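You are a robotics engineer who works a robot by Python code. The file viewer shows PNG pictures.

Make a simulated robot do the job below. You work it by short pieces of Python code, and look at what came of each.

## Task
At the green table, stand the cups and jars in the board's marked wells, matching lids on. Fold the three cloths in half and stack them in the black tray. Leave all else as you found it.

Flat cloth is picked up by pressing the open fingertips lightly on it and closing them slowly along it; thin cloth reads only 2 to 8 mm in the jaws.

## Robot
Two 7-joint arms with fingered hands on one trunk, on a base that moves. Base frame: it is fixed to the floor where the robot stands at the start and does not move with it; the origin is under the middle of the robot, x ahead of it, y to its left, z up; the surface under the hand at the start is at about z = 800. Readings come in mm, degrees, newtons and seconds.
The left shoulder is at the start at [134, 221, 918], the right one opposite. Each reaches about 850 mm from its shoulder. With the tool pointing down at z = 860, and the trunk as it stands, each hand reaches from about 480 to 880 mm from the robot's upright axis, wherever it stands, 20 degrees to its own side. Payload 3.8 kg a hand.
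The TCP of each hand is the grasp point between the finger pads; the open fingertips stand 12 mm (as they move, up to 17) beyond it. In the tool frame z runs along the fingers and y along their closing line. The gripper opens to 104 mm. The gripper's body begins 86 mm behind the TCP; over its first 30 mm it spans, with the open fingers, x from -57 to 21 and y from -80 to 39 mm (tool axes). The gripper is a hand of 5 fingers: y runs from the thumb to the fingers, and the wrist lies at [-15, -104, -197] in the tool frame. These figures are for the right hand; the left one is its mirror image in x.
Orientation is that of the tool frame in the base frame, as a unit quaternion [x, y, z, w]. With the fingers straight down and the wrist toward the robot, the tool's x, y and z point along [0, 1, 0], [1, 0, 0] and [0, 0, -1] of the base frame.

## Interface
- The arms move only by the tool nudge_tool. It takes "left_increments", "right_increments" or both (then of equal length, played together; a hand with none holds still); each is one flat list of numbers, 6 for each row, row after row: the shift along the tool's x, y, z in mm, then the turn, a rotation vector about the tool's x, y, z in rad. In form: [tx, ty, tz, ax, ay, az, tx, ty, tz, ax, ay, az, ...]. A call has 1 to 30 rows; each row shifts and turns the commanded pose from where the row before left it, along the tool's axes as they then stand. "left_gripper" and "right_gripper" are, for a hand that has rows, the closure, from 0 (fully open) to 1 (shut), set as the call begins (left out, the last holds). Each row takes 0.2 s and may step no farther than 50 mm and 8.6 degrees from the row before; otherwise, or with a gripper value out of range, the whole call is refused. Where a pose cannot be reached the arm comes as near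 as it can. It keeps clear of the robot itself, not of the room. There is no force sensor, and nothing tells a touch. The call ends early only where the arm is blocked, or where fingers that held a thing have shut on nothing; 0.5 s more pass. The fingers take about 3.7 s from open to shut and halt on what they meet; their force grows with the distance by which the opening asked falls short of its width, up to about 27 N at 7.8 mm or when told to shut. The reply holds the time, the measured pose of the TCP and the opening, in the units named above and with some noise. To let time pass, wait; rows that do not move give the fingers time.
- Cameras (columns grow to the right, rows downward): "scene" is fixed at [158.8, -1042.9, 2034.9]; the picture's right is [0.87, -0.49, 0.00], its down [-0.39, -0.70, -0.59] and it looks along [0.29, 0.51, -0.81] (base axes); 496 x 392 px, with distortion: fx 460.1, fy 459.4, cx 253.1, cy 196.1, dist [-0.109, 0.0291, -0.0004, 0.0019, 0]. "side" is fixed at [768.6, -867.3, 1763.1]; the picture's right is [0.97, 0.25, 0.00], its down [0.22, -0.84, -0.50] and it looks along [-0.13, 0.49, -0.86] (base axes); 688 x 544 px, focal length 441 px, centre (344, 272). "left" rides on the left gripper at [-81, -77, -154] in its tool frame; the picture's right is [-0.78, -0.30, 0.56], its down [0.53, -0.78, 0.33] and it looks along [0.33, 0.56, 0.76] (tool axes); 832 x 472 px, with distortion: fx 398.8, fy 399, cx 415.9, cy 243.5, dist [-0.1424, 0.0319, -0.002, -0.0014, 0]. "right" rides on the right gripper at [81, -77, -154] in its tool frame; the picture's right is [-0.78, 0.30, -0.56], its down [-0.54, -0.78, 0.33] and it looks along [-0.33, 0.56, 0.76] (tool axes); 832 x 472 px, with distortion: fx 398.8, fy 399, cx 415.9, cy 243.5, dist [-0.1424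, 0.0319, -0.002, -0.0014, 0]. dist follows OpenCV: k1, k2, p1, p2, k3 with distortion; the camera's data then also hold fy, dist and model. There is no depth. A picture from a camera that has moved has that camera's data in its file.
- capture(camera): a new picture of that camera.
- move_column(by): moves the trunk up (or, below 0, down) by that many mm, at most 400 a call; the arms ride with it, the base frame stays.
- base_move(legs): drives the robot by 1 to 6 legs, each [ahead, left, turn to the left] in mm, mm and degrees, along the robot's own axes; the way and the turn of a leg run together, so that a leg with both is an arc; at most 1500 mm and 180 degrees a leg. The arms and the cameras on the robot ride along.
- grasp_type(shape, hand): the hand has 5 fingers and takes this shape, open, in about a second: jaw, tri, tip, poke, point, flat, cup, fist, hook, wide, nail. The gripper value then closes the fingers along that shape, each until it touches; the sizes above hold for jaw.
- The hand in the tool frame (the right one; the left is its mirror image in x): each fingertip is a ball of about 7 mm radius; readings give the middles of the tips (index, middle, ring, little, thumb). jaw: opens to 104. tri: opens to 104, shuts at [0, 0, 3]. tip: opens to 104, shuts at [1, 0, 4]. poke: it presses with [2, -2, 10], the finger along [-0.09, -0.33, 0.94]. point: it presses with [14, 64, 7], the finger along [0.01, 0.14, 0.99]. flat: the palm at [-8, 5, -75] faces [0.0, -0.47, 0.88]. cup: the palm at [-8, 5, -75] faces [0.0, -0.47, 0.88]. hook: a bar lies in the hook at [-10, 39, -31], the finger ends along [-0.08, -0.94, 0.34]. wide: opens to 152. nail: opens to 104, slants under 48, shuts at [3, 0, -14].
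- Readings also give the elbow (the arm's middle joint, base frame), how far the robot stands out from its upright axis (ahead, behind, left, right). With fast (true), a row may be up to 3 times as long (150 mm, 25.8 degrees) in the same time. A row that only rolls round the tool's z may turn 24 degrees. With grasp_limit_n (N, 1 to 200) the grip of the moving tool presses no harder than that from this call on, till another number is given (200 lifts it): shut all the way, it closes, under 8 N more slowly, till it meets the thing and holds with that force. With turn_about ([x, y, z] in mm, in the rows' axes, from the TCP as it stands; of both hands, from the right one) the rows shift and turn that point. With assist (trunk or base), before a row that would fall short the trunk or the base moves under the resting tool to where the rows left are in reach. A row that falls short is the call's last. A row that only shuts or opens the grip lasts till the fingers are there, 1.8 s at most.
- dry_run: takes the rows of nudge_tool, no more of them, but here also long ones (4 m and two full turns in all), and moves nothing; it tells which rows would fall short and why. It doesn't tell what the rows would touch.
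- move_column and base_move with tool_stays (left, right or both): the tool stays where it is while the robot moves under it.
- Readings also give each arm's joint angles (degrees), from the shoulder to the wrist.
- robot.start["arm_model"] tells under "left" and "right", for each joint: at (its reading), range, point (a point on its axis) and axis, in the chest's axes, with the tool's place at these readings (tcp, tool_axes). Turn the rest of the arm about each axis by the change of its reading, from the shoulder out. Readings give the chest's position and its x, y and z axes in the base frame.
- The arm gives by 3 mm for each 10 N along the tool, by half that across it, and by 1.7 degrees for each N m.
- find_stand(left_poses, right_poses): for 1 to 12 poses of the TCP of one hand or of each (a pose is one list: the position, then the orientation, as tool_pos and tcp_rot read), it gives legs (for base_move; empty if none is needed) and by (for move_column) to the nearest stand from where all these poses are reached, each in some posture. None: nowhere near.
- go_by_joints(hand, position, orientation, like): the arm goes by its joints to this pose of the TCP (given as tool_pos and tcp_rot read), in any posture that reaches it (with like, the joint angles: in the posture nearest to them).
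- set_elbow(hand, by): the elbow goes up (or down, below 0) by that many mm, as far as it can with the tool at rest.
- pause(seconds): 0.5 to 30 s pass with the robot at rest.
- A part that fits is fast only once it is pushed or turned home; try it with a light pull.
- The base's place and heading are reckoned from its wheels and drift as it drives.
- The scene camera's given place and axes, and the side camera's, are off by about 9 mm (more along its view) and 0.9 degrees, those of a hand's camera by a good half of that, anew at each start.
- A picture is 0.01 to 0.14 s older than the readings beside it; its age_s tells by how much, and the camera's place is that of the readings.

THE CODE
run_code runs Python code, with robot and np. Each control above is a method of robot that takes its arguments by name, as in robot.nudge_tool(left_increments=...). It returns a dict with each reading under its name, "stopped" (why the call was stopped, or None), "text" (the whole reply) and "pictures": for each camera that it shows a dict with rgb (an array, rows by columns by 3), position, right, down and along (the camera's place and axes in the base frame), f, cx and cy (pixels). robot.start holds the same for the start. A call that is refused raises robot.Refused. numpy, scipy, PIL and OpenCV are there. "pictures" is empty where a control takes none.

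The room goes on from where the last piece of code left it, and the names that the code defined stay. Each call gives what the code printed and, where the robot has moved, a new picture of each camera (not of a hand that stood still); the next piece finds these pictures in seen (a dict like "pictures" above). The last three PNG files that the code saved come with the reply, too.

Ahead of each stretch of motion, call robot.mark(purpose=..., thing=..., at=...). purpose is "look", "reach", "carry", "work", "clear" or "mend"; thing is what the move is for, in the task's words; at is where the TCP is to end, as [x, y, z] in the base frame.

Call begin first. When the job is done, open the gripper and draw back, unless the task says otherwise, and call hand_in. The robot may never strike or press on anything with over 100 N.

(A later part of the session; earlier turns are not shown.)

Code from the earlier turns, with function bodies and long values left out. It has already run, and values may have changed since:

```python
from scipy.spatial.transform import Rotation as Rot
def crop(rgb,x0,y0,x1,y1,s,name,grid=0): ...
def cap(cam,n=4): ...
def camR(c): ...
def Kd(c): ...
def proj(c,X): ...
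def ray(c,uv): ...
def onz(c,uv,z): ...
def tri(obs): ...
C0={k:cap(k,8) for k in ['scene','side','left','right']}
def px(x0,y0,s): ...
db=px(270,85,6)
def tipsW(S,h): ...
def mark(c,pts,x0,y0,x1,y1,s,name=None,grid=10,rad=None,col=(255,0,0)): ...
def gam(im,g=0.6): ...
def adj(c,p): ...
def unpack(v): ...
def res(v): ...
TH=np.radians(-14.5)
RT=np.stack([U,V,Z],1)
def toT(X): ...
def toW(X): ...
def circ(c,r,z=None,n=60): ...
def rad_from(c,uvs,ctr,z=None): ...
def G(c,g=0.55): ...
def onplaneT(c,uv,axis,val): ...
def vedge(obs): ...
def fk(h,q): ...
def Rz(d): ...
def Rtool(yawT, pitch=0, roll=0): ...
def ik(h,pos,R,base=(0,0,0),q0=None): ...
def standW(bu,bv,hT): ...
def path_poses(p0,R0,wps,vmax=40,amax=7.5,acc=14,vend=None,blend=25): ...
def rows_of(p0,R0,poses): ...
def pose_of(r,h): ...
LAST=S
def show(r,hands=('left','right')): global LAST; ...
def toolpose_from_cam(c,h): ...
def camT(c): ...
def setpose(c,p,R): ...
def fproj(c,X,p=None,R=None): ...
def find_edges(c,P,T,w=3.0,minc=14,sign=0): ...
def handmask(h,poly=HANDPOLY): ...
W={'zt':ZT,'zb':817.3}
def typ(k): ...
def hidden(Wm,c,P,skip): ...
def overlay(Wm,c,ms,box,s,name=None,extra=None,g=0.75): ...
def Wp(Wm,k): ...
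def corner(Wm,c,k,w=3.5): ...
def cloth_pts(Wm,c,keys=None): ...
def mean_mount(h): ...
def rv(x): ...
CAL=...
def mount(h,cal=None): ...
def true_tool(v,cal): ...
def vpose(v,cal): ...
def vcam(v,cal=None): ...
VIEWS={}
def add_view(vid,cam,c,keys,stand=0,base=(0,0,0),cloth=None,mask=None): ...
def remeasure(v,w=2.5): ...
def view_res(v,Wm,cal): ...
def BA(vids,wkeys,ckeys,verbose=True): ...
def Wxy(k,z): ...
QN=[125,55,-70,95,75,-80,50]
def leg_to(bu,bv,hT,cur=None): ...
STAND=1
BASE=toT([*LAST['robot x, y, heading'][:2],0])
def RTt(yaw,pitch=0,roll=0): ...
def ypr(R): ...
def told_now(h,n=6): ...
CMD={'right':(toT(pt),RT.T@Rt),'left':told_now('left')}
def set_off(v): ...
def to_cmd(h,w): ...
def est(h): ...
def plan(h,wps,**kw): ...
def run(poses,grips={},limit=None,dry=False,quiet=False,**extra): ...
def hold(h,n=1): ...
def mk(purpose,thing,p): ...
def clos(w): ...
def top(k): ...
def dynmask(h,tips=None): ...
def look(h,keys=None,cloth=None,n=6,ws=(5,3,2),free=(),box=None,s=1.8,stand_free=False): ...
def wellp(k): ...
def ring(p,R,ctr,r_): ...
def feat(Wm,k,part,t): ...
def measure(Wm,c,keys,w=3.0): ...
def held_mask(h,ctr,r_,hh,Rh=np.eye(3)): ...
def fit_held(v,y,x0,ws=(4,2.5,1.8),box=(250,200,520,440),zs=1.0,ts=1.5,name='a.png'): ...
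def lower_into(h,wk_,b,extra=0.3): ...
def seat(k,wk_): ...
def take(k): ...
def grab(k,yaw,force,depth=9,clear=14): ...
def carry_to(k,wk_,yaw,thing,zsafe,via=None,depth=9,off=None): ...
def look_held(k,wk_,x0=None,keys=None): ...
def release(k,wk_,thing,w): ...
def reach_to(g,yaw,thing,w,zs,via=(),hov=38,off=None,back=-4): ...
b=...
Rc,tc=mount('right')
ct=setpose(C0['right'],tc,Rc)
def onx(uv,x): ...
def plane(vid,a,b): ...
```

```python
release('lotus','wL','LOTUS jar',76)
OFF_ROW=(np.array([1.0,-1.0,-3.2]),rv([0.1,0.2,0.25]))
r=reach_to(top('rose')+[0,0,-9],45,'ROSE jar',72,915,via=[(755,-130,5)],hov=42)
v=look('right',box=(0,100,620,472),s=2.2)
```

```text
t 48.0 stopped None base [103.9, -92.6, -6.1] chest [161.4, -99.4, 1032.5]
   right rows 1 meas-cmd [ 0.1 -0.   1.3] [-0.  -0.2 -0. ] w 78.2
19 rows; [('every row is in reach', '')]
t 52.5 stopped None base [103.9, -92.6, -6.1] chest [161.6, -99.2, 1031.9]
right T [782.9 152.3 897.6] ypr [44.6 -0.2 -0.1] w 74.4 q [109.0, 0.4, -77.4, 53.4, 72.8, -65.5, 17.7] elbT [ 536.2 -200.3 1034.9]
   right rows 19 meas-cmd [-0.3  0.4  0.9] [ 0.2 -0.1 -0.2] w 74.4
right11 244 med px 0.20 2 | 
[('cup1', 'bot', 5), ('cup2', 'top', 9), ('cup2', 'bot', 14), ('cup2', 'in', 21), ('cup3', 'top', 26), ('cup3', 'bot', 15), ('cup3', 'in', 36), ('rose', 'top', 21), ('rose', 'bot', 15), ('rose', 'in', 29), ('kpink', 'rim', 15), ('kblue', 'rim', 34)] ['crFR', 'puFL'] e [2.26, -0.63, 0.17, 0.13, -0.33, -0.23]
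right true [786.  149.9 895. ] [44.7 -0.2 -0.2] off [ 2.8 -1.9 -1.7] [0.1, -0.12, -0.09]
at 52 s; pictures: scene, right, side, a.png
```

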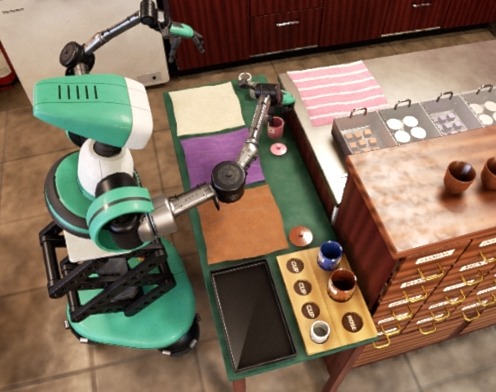

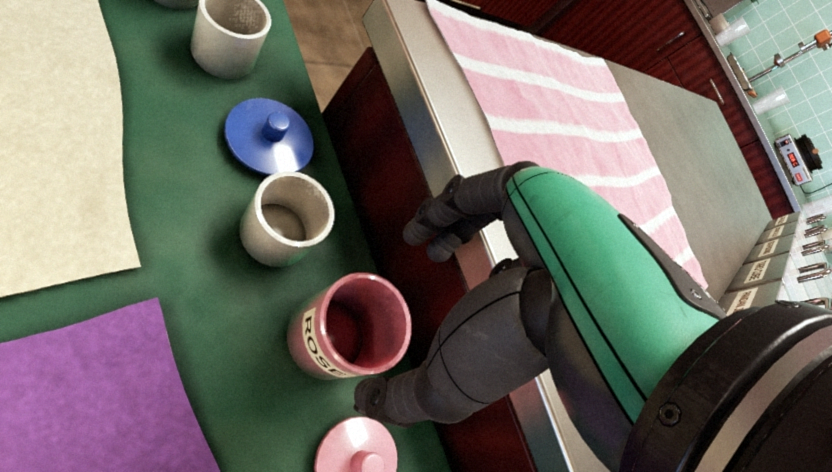

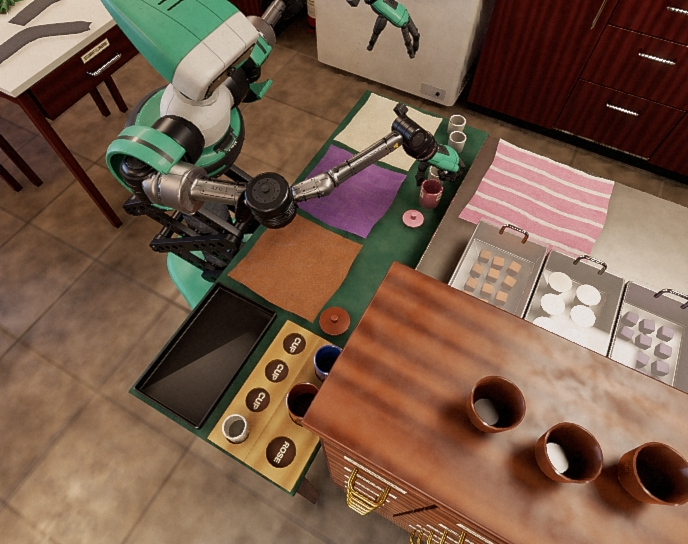

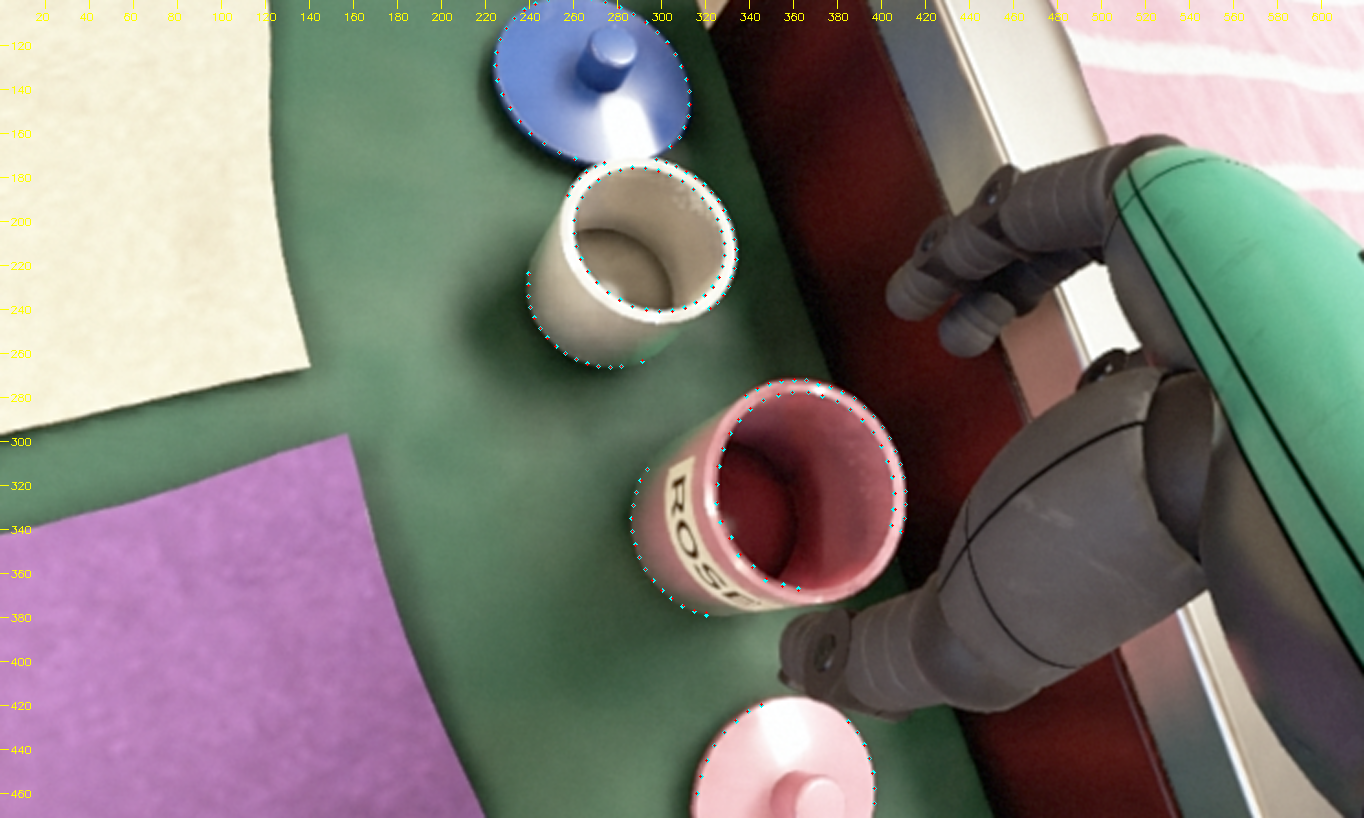

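```python
r=grab('rose',45,11,depth=8,clear=15)
if 42<r['right_width']<60:
    r=carry_to('rose','wR',-35,'ROSE jar',897,depth=8,via=[(745,-150,5),(765,-480,-30)])
    v,x,b=look_held('rose','wR',x0=[0,1,-8,0,0])
```

```text
t 54.0 stopped None base [103.9, -92.6, -6.1] chest [161.3, -99.3, 1032.5]
   right rows 6 meas-cmd [-0.3 -0.   0.8] [ 0.2 -0.4  0.1] w 74.4
t 56.2 stopped None base [103.9, -92.6, -6.1] chest [161.4, -99.3, 1032.5]
right T [781.3 153.  855.3] ypr [45.2 -0.2 -0.1] w 46.8 q [105.4, 1.6, -80.2, 55.7, 71.3, -61.4, 19.0] elbT [ 537.5 -206.  1015.9]
   right rows 1 meas-cmd [-0.1  0.3  1. ] [ 0.2 -0.4  0.1] w 46.8
[[8.9, 28.4, 4.4], [-8.7, 27.2, 4.2], [-25.2, -6.7, -61.4], [-35.3, -7.8, -67.2], [-0.5, -35.3, 2.2]]
27 rows; [('every row is in reach', '')]
t 62.0 stopped None base [103.9, -92.6, -6.1] chest [161.3, -99.6, 1032.8]
right T [ 789.2 -594.1  879.5] ypr [-35.4   0.1   0.1] w 46.5 q [103.1, 79.9, -75.5, 75.5, 63.2, -71.1, 41.0] elbT [ 370.2 -537.5 1023. ]
   right rows 27 meas-cmd [-0.8 -0.2 -0.2] [ 0.2 -0.  -0.1] w 46.5
[[8.9, 28.4, 4.4], [-8.7, 27.2, 4.2], [-24.6, -4.0, -65.9], [-37.1, -5.8, -71.1], [-0.5, -35.3, 2.2]]
right12 106 med px 0.34 0 | 
[('oolong', 'top', 28), ('oolong', 'in', 29), ('cup4', 'top', 5), ('cup4', 'in', 4), ('w4', 'top', 7), ('wR', 'top', 19), ('bd', 'F', 14)]
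right true [ 791.1 -597.1  877.2] [-35.1   0.4  -0.3] off [ 1.1 -3.1 -2.6] [-0.08, 0.5, 0.13]
held [-0.18, 0.1, -6.96, 1.21, 0.15] [('top', 4), ('in', 22), ('bot', 33), ('side', 11)] res 0.33 bottom [ 789.7 -596.6  825.6] lean deg [ 1.4 -0.7]
well - bottom [ 0.9  0.6 -6. ]
at 62 s; pictures: scene, right, side, b.png, a.png
```

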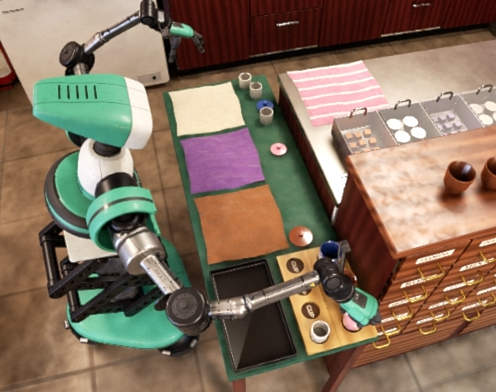

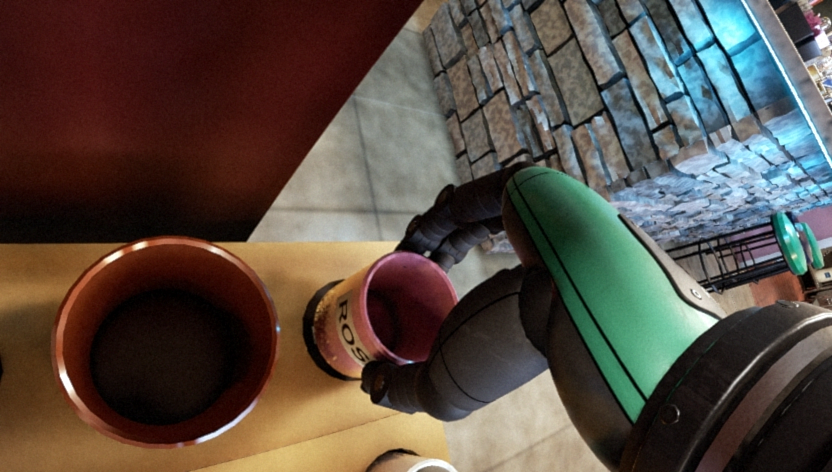

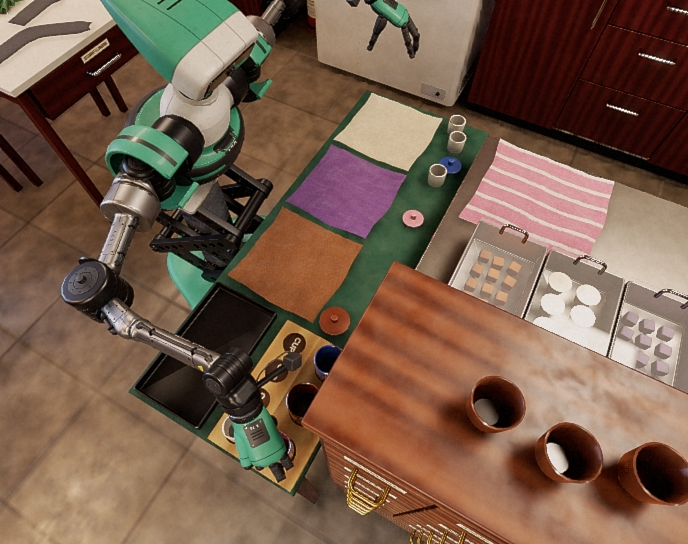

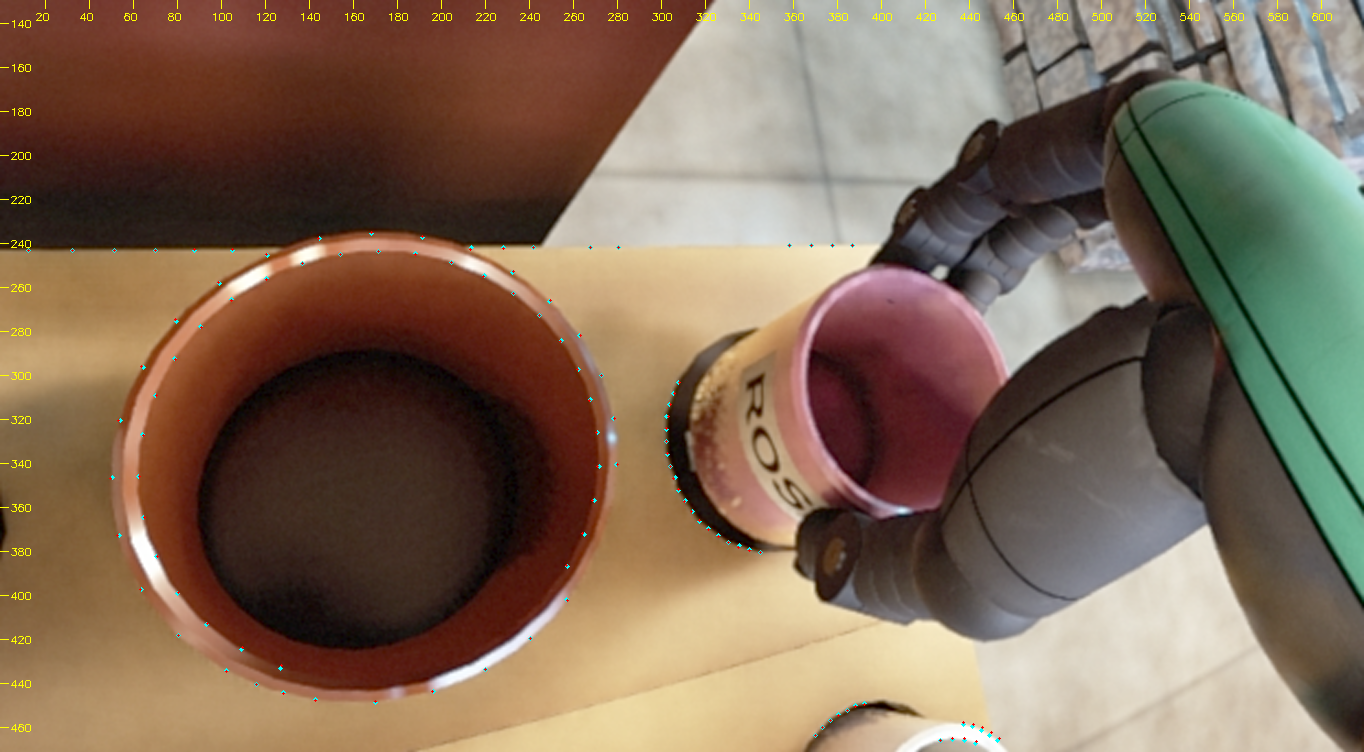

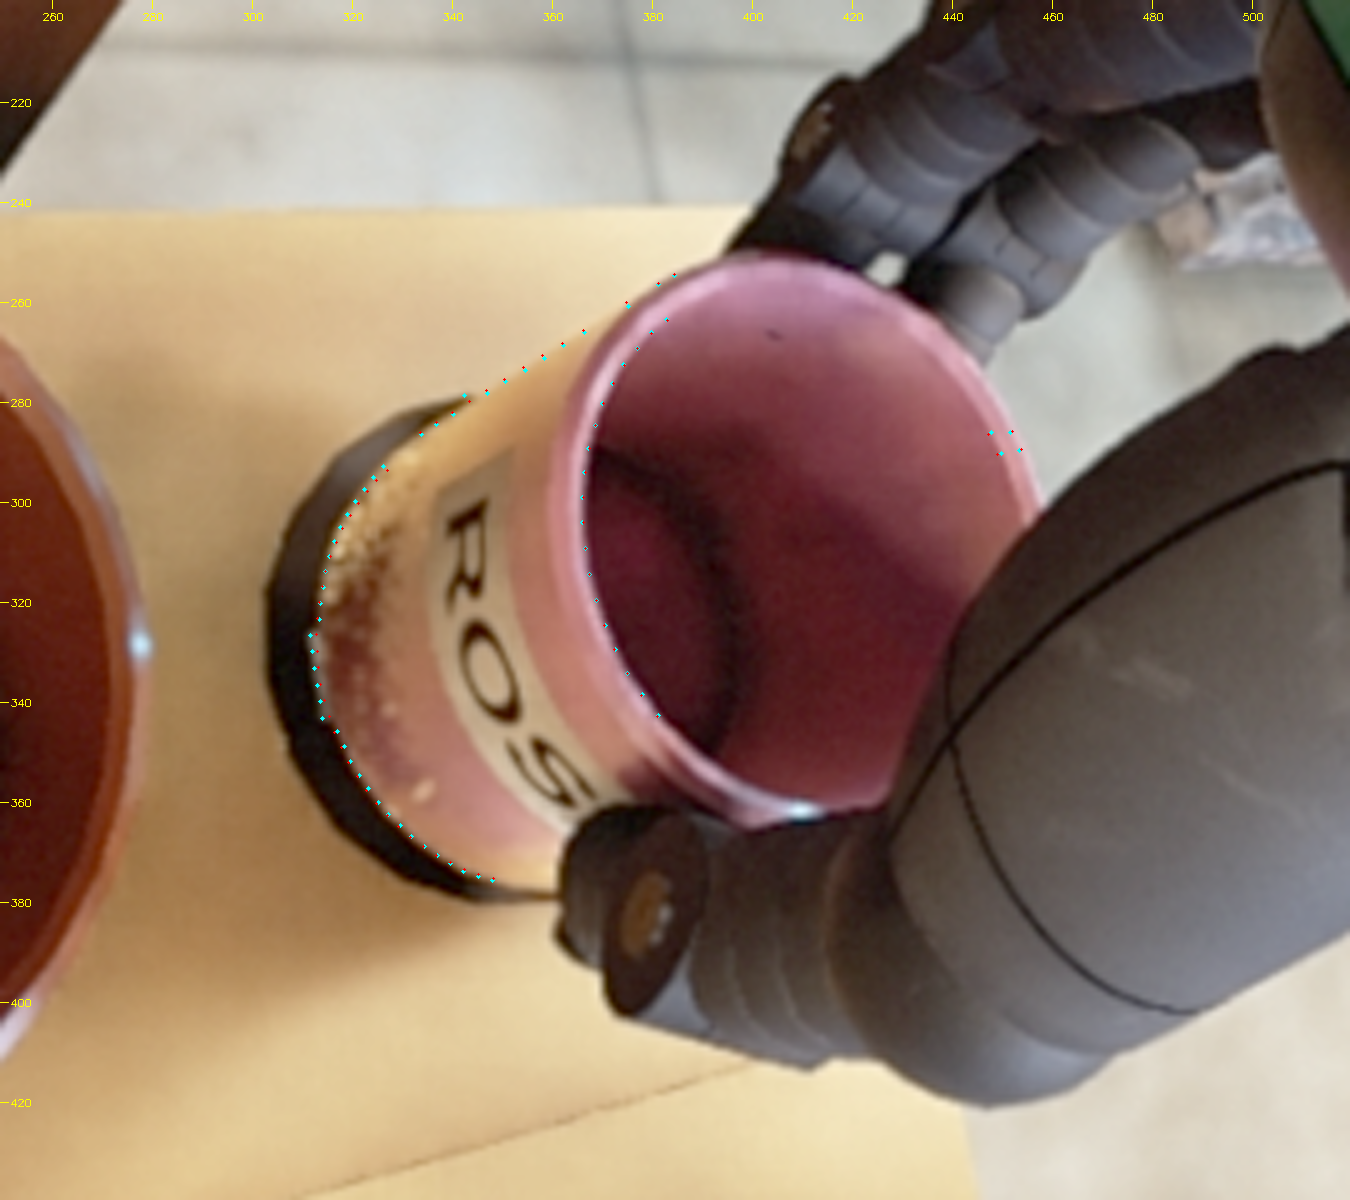

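```python
r=run({'right':lower_into('right','wR',b,extra=0.2)})
```

```text
t 63.1 stopped None base [103.9, -92.6, -6.1] chest [161.4, -99.6, 1032.8]
right T [ 791.1 -593.   864.4] ypr [-35.4   0.1   0. ] w 46.5 q [101.4, 80.0, -76.1, 75.7, 63.1, -69.2, 42.1] elbT [ 370.5 -537.5 1020.1]
   right rows 4 meas-cmd [0.2 0.4 0.4] [ 0.1  0.1 -0.1] w 46.5
at 63 s; pictures: scene, right, side
```

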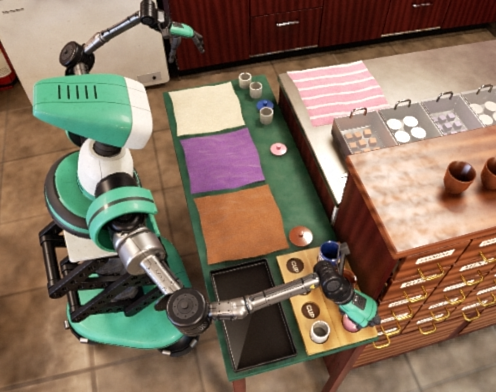

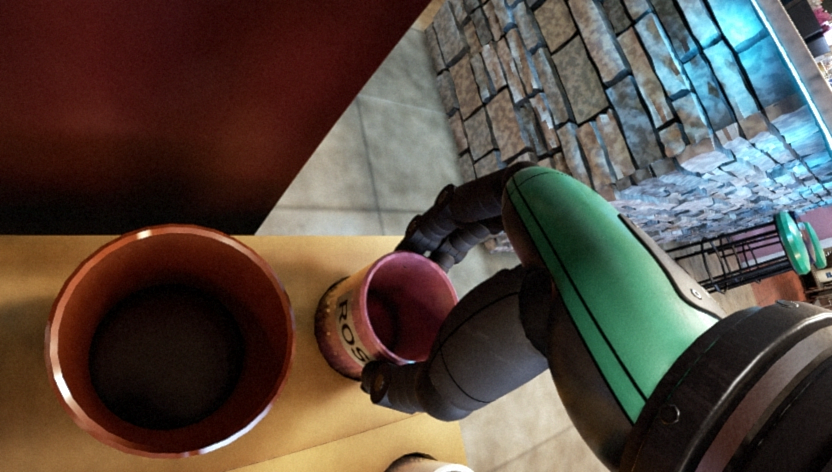

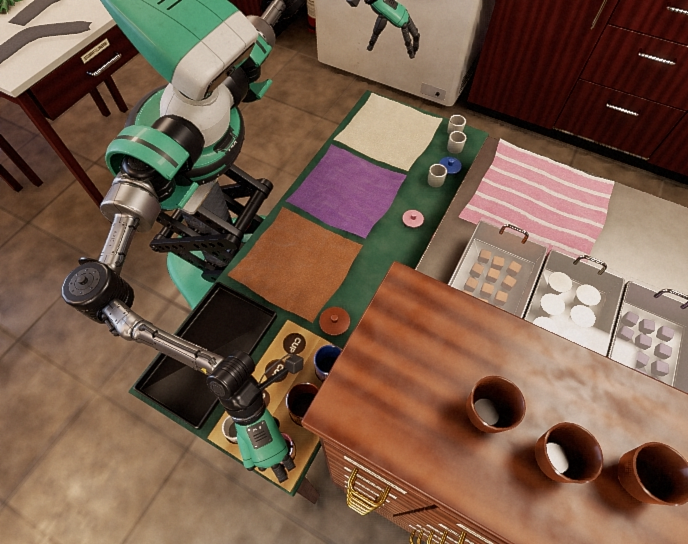

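```python
def drive(bu,bv,hT,**kw):
    global STAND,BASE
    b0=np.array(LAST['robot x, y, heading'],float); r=robot.base_move(legs=[leg_to(bu,bv,hT)],**kw); show(r); b1=np.array(r['robot x, y, heading'],float)
    B=Rz(b1[2]-b0[2]); o0=toT([*b0[:2],0]); o1=toT([*b1[:2],0])
    for h in CMD:
        CMD[h]=(o1+B@(CMD[h][0]-o0),B@CMD[h][1]); p,R=pose_of(r,h); print(h,'meas-cmd',toT(p)-CMD[h][0],np.degrees(Rot.from_matrix(RT.T@R@CMD[h][1].T).as_rotvec()))
    s=CAL['s.%d'%STAND].copy(); STAND+=1; BASE=o1; CAL['s.%d'%STAND]=s; print('base T',o1,b1[2]-np.degrees(TH)); return r
release('rose','wR','ROSE jar',68)
p,R=est('right'); g=top('cup3')+[0,0,-8]
pr=plan('right',[(np.r_[p[0]-4,p[1],915],R,25),(np.array([745,-420,915.]),RTt(-25),60),(np.array([762,227-250,895.]),RTt(-5))],vmax=45,acc=12,vend=8)
mk('reach','cup',g); r=run({'right':pr},grips={'right':clos(64)})
r=drive(125,185,8)
```

```text
t 64.5 stopped None base [103.9, -92.6, -6.1] chest [161.2, -99.4, 1032.8]
   right rows 1 meas-cmd [0.2 0.4 0.5] [ 0.2 -0.  -0.1] w 69.0
t 69.3 stopped None base [103.9, -92.6, -6.1] chest [161.9, -99.3, 1031.7]
right T [760.8 -20.6 898. ] ypr [-5.5 -0.4 -0. ] w 64.5 q [111.4, 26.0, -82.9, 91.4, 57.1, -90.7, 76.5] elbT [ 537.7 -329.9 1043.1]
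   right rows 19 meas-cmd [-0.1 -0.7  0.4] [-0.1  0.1 -0.3] w 64.5
t 71.8 stopped None base [170.8, 144.0, -6.7] chest [226.0, 136.9, 1031.8]
left T [ 524.6  642.5 1015.8] ypr [14.7 -0.2  0.1] w 103.7 q [99.6, 95.8, -47.2, 118.8, 88.9, -88.1, 30.1] elbT [ 146.7  702.9 1040.9]
right T [764.9 218.8 897.5] ypr [-5.9 -0.4 -0. ] w 64.5 q [111.3, 26.0, -82.9, 91.2, 57.1, -90.6, 76.4] elbT [ 538.1  -87.2 1042.9]
right meas-cmd [-2.  -0.5 -0.1] [-0.1  0.1 -0.1]
left meas-cmd [-3.9  0.4 -0.5] [ 0.  -0.2  0. ]
base T [129.3 182.2   0. ] 7.800000000000002
at 72 s; pictures: scene, right, left, side
```

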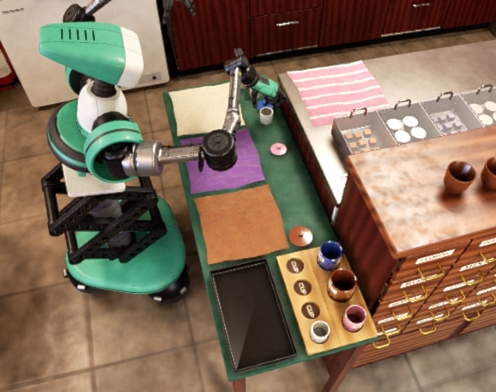

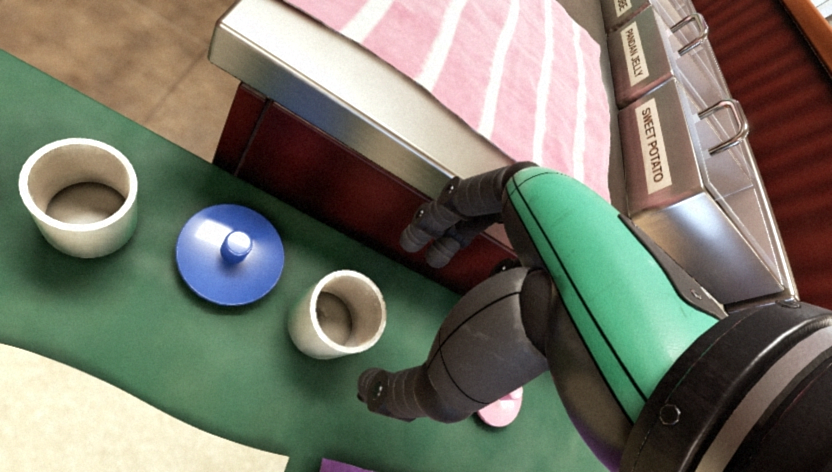

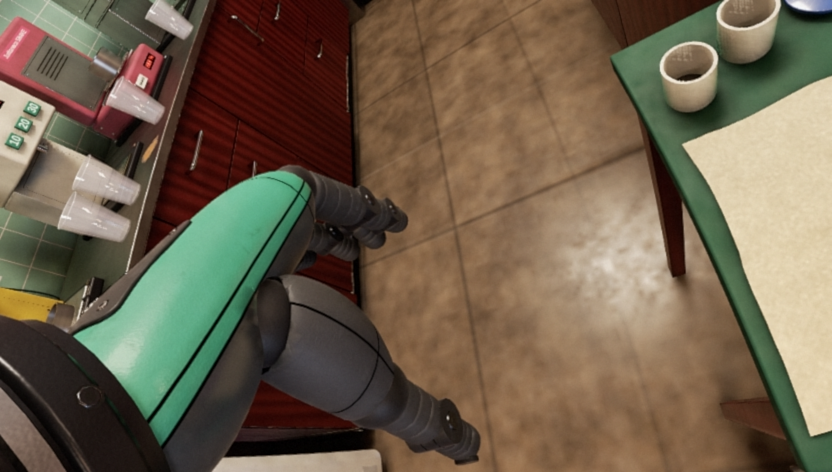

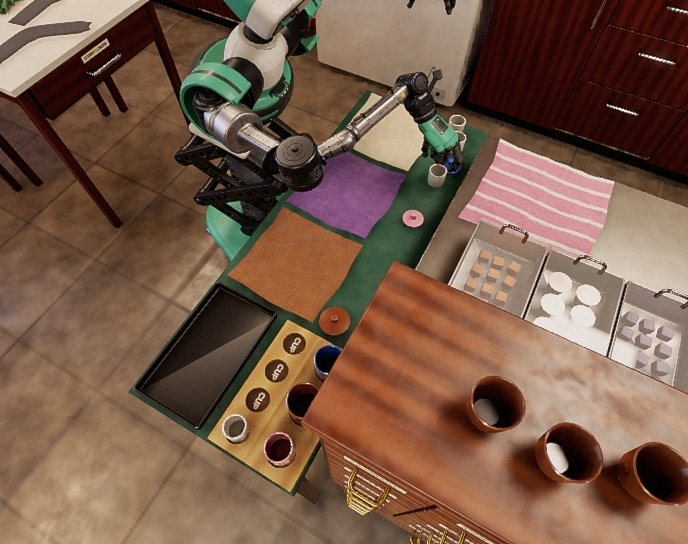

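```python
def recmd(h):
    p,R=told_now(h,8); CMD[h]=(p-[0,0,0.4],R)
recmd('right'); recmd('left')
v=look('right',box=(0,100,620,472),s=2.2,ws=(9,6,3,2),stand_free=True); print(CAL['s.2'])
```

```text
right13 215 med px 0.17 0 | 
[('cup2', 'top', 30), ('cup2', 'bot', 16), ('cup2', 'in', 36), ('cup3', 'top', 30), ('cup3', 'bot', 13), ('cup3', 'in', 36), ('kpink', 'rim', 14), ('kblue', 'rim', 40)] [] e [0.0, -0.01, -1.3, -0.02, 0.05, 0.0]
right true [764.9 218.  893.3] [-5.6 -0.1 -0.1] off [ 0.6 -0.2 -3.1] [-0.19, 0.22, 0.33]
[ 0.5 -0.6  0. ]
at 72 s; pictures: a.png
```

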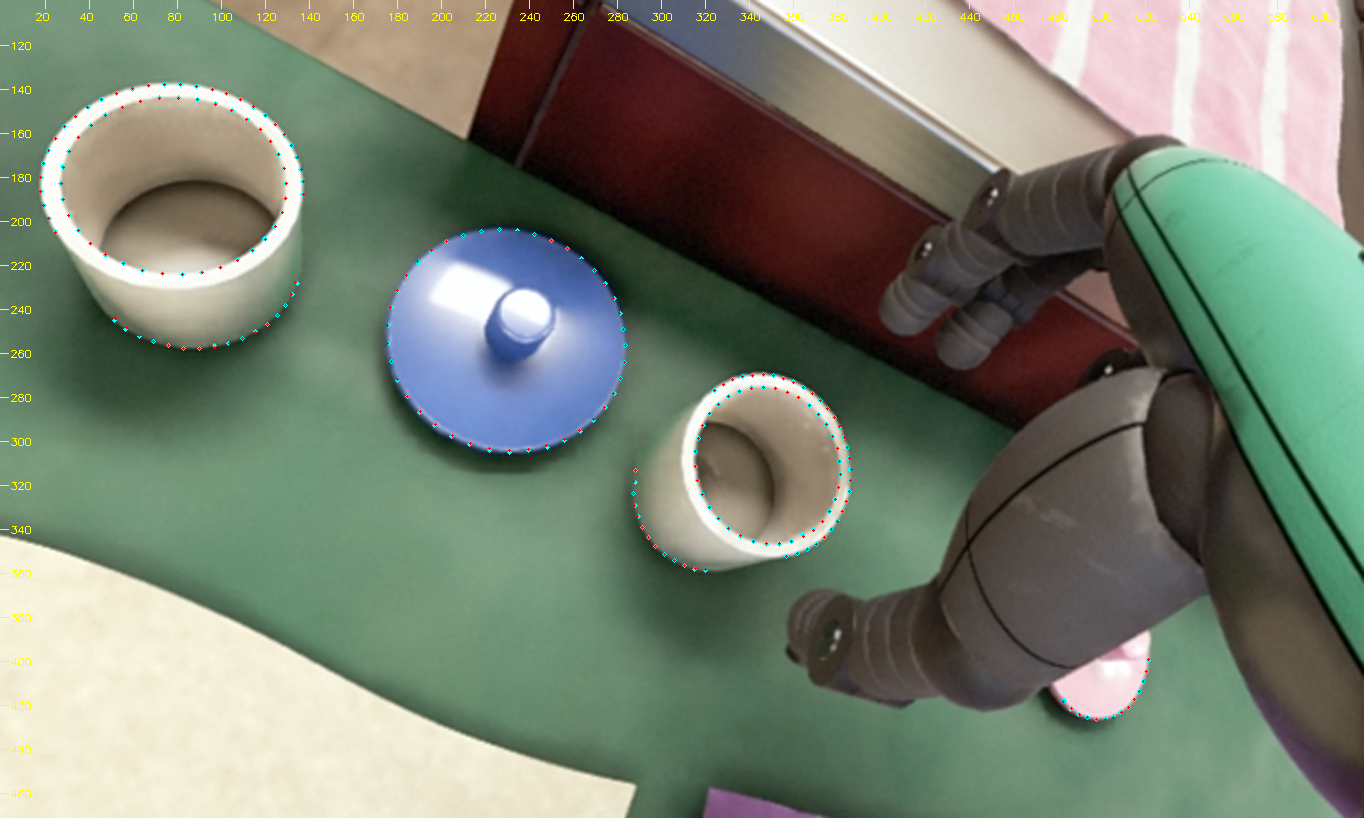

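```python
OFF_BOARD=(np.array([1.0,-1.2,-2.2]),rv([0.0,0.1,0.25]))
r=grab('cup3',-6,10,depth=8,clear=15)
if 36<r['right_width']<52:
    r=carry_to('cup3','w3',-38,'cup',852,depth=8,via=[(690,-280,-30)])
    if r: v,x,b=look_held('cup3','w3',x0=[0.5,0.8,-8,0,0])
```

```text
t 74.2 stopped None base [170.8, 143.9, -6.7] chest [226.1, 137.3, 1031.8]
   right rows 7 meas-cmd [0.1 1.7 1.4] [-0.3 -0.1 -0.1] w 64.5
t 76.1 stopped None base [170.8, 143.9, -6.7] chest [226.1, 137.2, 1031.8]
right T [770.7 229.2 842.1] ypr [-6.5 -0.3 -0.1] w 40.1 q [106.1, 24.2, -85.4, 89.7, 52.1, -87.0, 79.2] elbT [ 540.9  -78.1 1016. ]
   right rows 1 meas-cmd [0.3 1.6 1.2] [-0.3 -0.1 -0.2] w 40.1
[[8.4, 25.8, 3.9], [-8.4, 27.0, 4.5], [-24.8, -6.5, -61.0], [-35.3, -8.9, -65.6], [0.0, -29.4, 3.2]]
26 rows; [('every row is in reach', '')]
t 81.9 stopped None base [170.8, 143.9, -6.7] chest [225.9, 137.0, 1032.0]
right T [ 690.  -531.8  866.8] ypr [-38.3  -0.1  -0. ] w 40.0 q [102.8, 90.6, -76.8, 57.3, 76.8, -61.1, 14.2] elbT [ 317.8 -310.3 1024.8]
   right rows 26 meas-cmd [0.5 1.2 2.2] [-0.1  0.  -0.1] w 40.0
[[8.4, 25.8, 3.9], [-8.4, 27.0, 4.5], [-25.0, -3.7, -66.9], [-36.5, -6.2, -69.5], [0.0, -29.4, 3.2]]
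right14 322 med px 0.29 0 | 
[('oolong', 'top', 26), ('oolong', 'in', 36), ('cup4', 'top', 6), ('cup4', 'in', 9), ('lotus', 'top', 13), ('lotus', 'in', 19), ('rose', 'top', 24), ('rose', 'in', 27), ('w1', 'top', 22), ('w1', 'floor', 12), ('w2', 'top', 37), ('w2', 'floor', 27), ('w3', 'top', 23), ('wR', 'top', 17), ('bd', 'F', 9), ('bd', 'N', 15)]
right true [ 689.3 -535.8  865.6] [-38.3  -0.4  -0.5] off [-0.2 -2.8  1. ] [-0.7, 0.09, -0.05]
held [-1.56, 1.48, -7.91, -0.5, 0.79] [('top', 3), ('in', 19), ('bot', 28), ('side', 7)] res 0.18 bottom [ 690.2 -538.2  829.8] lean deg [-0.9  0.4]
well - bottom [  0.3   4.  -10.2]
at 82 s; pictures: scene, right, side, b.png, a.png
```

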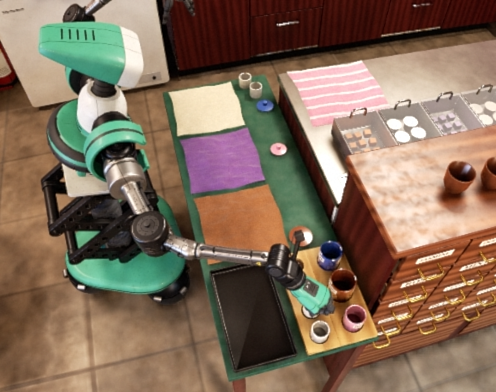

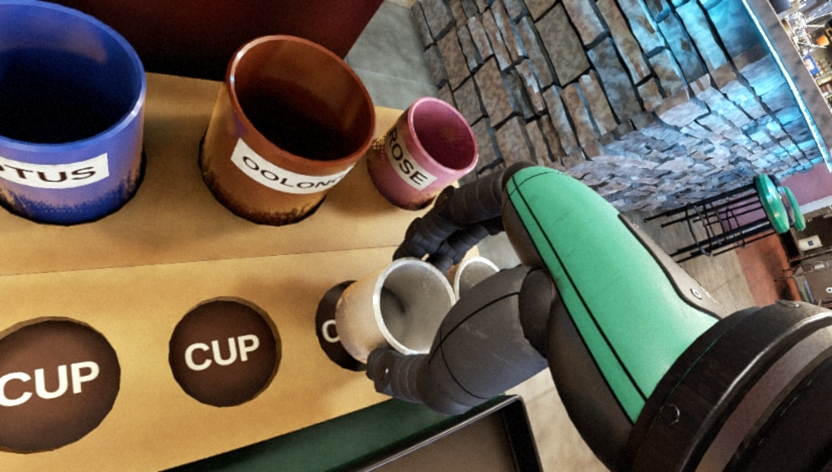

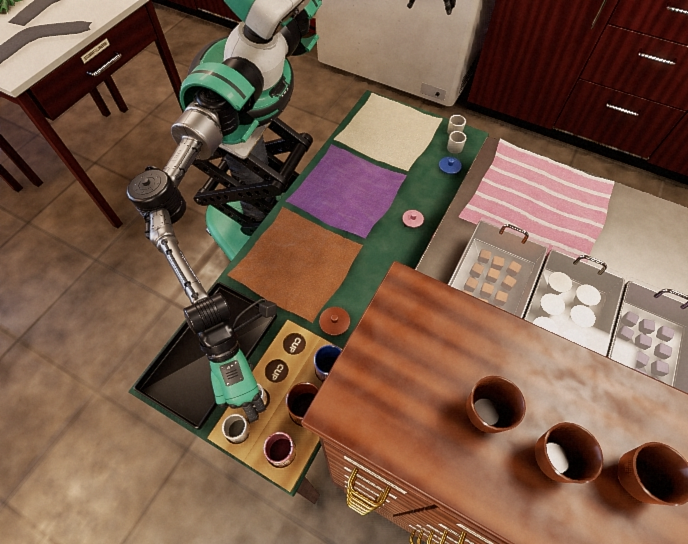

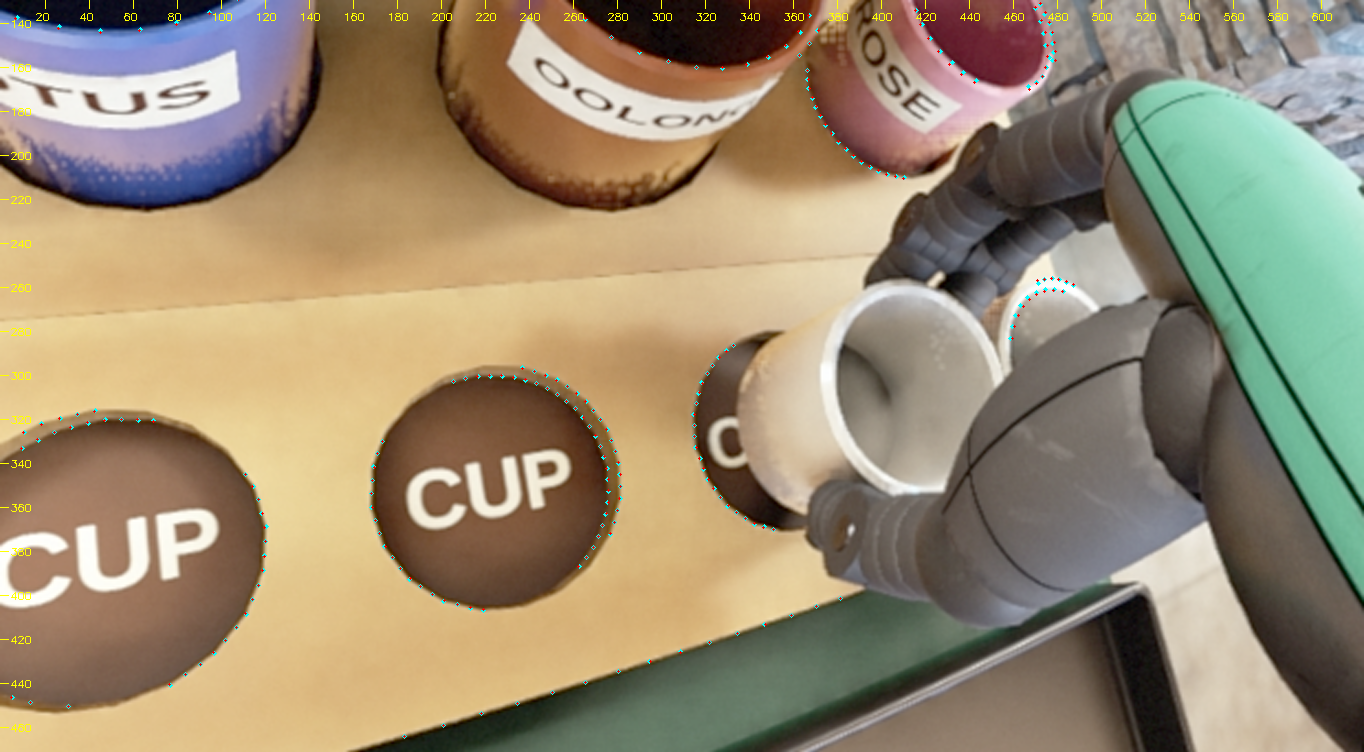

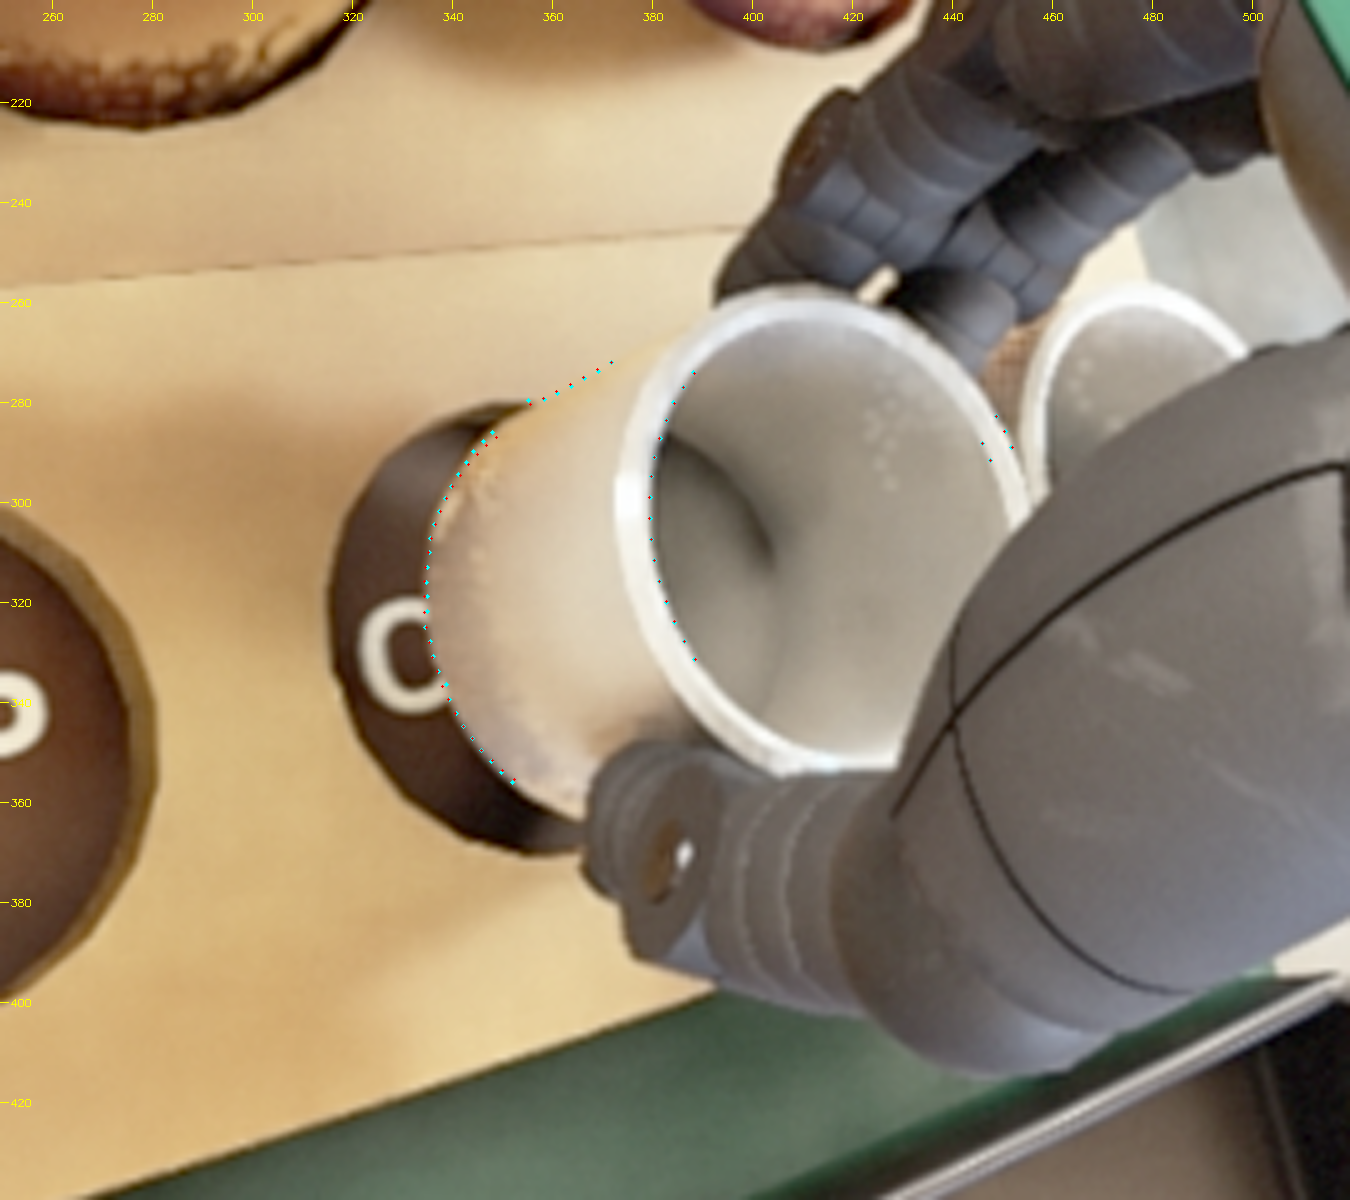

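```python
fr=[k+a for k in ['oolong','lotus','rose','cup4'] for a in('.u','.v')]+['oolong.dz','lotus.dz','rose.dz']
for it in range(2): BA([v['id']],fr,['e.'+v['id']]); remeasure(v,1.8)
print({k:round(float(W[k]),1) for k in fr}); set_off(v)
x,b,ax=fit_held(v,'cup',[-1,1,-8,0,0],name=None); print('well - bottom',wellp('w3')-b)
if np.linalg.norm((wellp('w3')-b)[:2])<5.5:
    r=run({'right':lower_into('right','w3',b,extra=0.0)})
```

```text
right14 322 med px 0.16 0 | 
right14 338 med px 0.15 0 | 
{'oolong.u': 790.7, 'oolong.v': -497.9, 'lotus.u': 790.7, 'lotus.v': -399.9, 'rose.u': 793.5, 'rose.v': -598.0, 'cup4.u': 690.9, 'cup4.v': -605.2, 'oolong.dz': 7.7, 'lotus.dz': 8.1, 'rose.dz': 6.2}
right true [ 689.3 -535.9  865.7] [-38.3  -0.4  -0.4] off [-0.2 -2.9  1.1] [-0.56, 0.06, -0.04]
held [-1.56, 1.48, -7.9, -0.5, 0.79] [('top', 3), ('in', 19), ('bot', 28), ('side', 7)] res 0.18 bottom [ 690.2 -538.2  829.9] lean deg [-0.9  0.2]
well - bottom [  0.3   4.  -10.3]
t 83.2 stopped None base [170.8, 143.9, -6.7] chest [226.0, 137.0, 1032.0]
right T [ 690.6 -527.9  847.2] ypr [-38.3  -0.3   0. ] w 40.0 q [100.4, 91.6, -78.6, 59.2, 78.2, -57.9, 16.1] elbT [ 313.  -311.8 1024. ]
   right rows 5 meas-cmd [0.8 1.1 2.4] [-0.1 -0.1 -0.1] w 40.0
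at 83 s; pictures: scene, right, side
```

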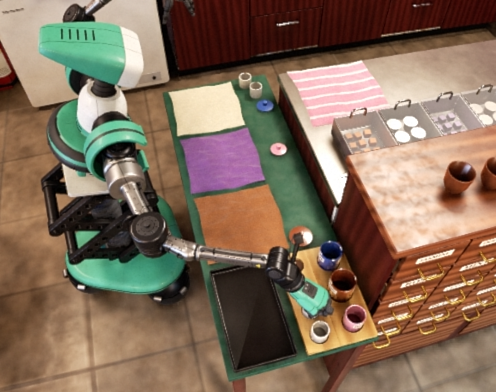

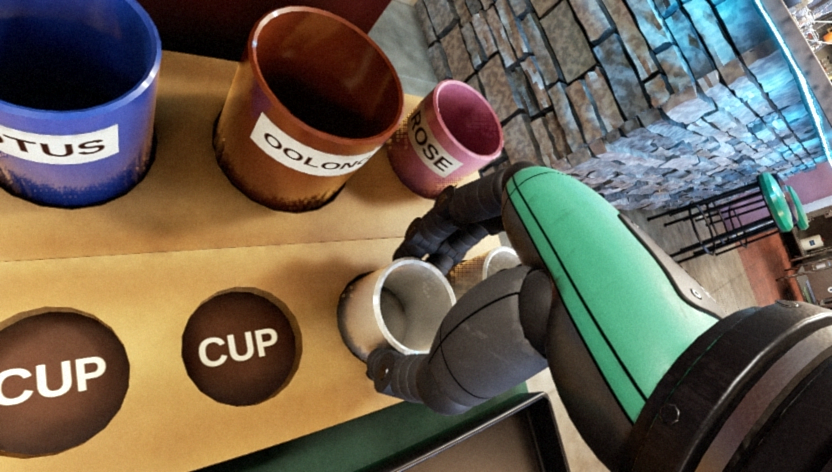

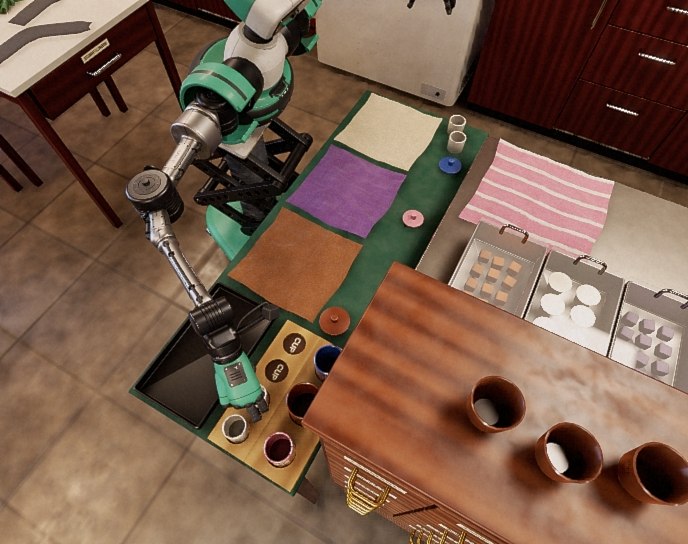

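```python
OFF_BOARD=(np.array([0.3,-2.2,0.2]),rv([-0.4,0.06,0.0])); OFF_ROW=(np.array([1.5,1.0,-1.5]),rv([-0.1,0.1,0.2]))
release('cup3','w3','cup',58)
r=reach_to(top('cup2')+[0,0,-8],15,'cup',64,895,via=[(690,-280,-28)],hov=40)
v=look('right',box=(0,100,620,472),s=2.2,free=['cup2.u','cup2.v'] if False else ())
```

```text
t 84.8 stopped None base [170.8, 143.9, -6.7] chest [225.9, 137.1, 1032.0]
   right rows 1 meas-cmd [0.7 1.1 2.4] [-0.1 -0.1 -0.1] w 58.3
27 rows; [('every row is in reach', '')]
t 90.6 stopped None base [170.8, 143.9, -6.7] chest [225.9, 137.5, 1032.2]
right T [768.  376.  879.3] ypr [14.6 -0.2 -0.1] w 64.0 q [109.9, 1.8, -83.7, 65.5, 58.2, -76.7, 58.8] elbT [ 539.5   35.2 1037. ]
   right rows 27 meas-cmd [0.5 1.2 0. ] [-0.1 -0.2 -0.2] w 64.0
right15 153 med px 0.22 0 | 
[('cup1', 'top', 30), ('cup1', 'bot', 16), ('cup1', 'in', 36), ('cup2', 'top', 21), ('cup2', 'bot', 13), ('cup2', 'in', 27), ('kblue', 'rim', 10)] [] e [0.98, 0.19, -0.33, 0.1, -0.39, -0.08]
right true [769.1 375.3 875.9] [14.9 -0.4 -0.2] off [ 1.6  0.5 -3.4] [-0.18, -0.29, 0.07]
at 91 s; pictures: scene, right, side, a.png
```

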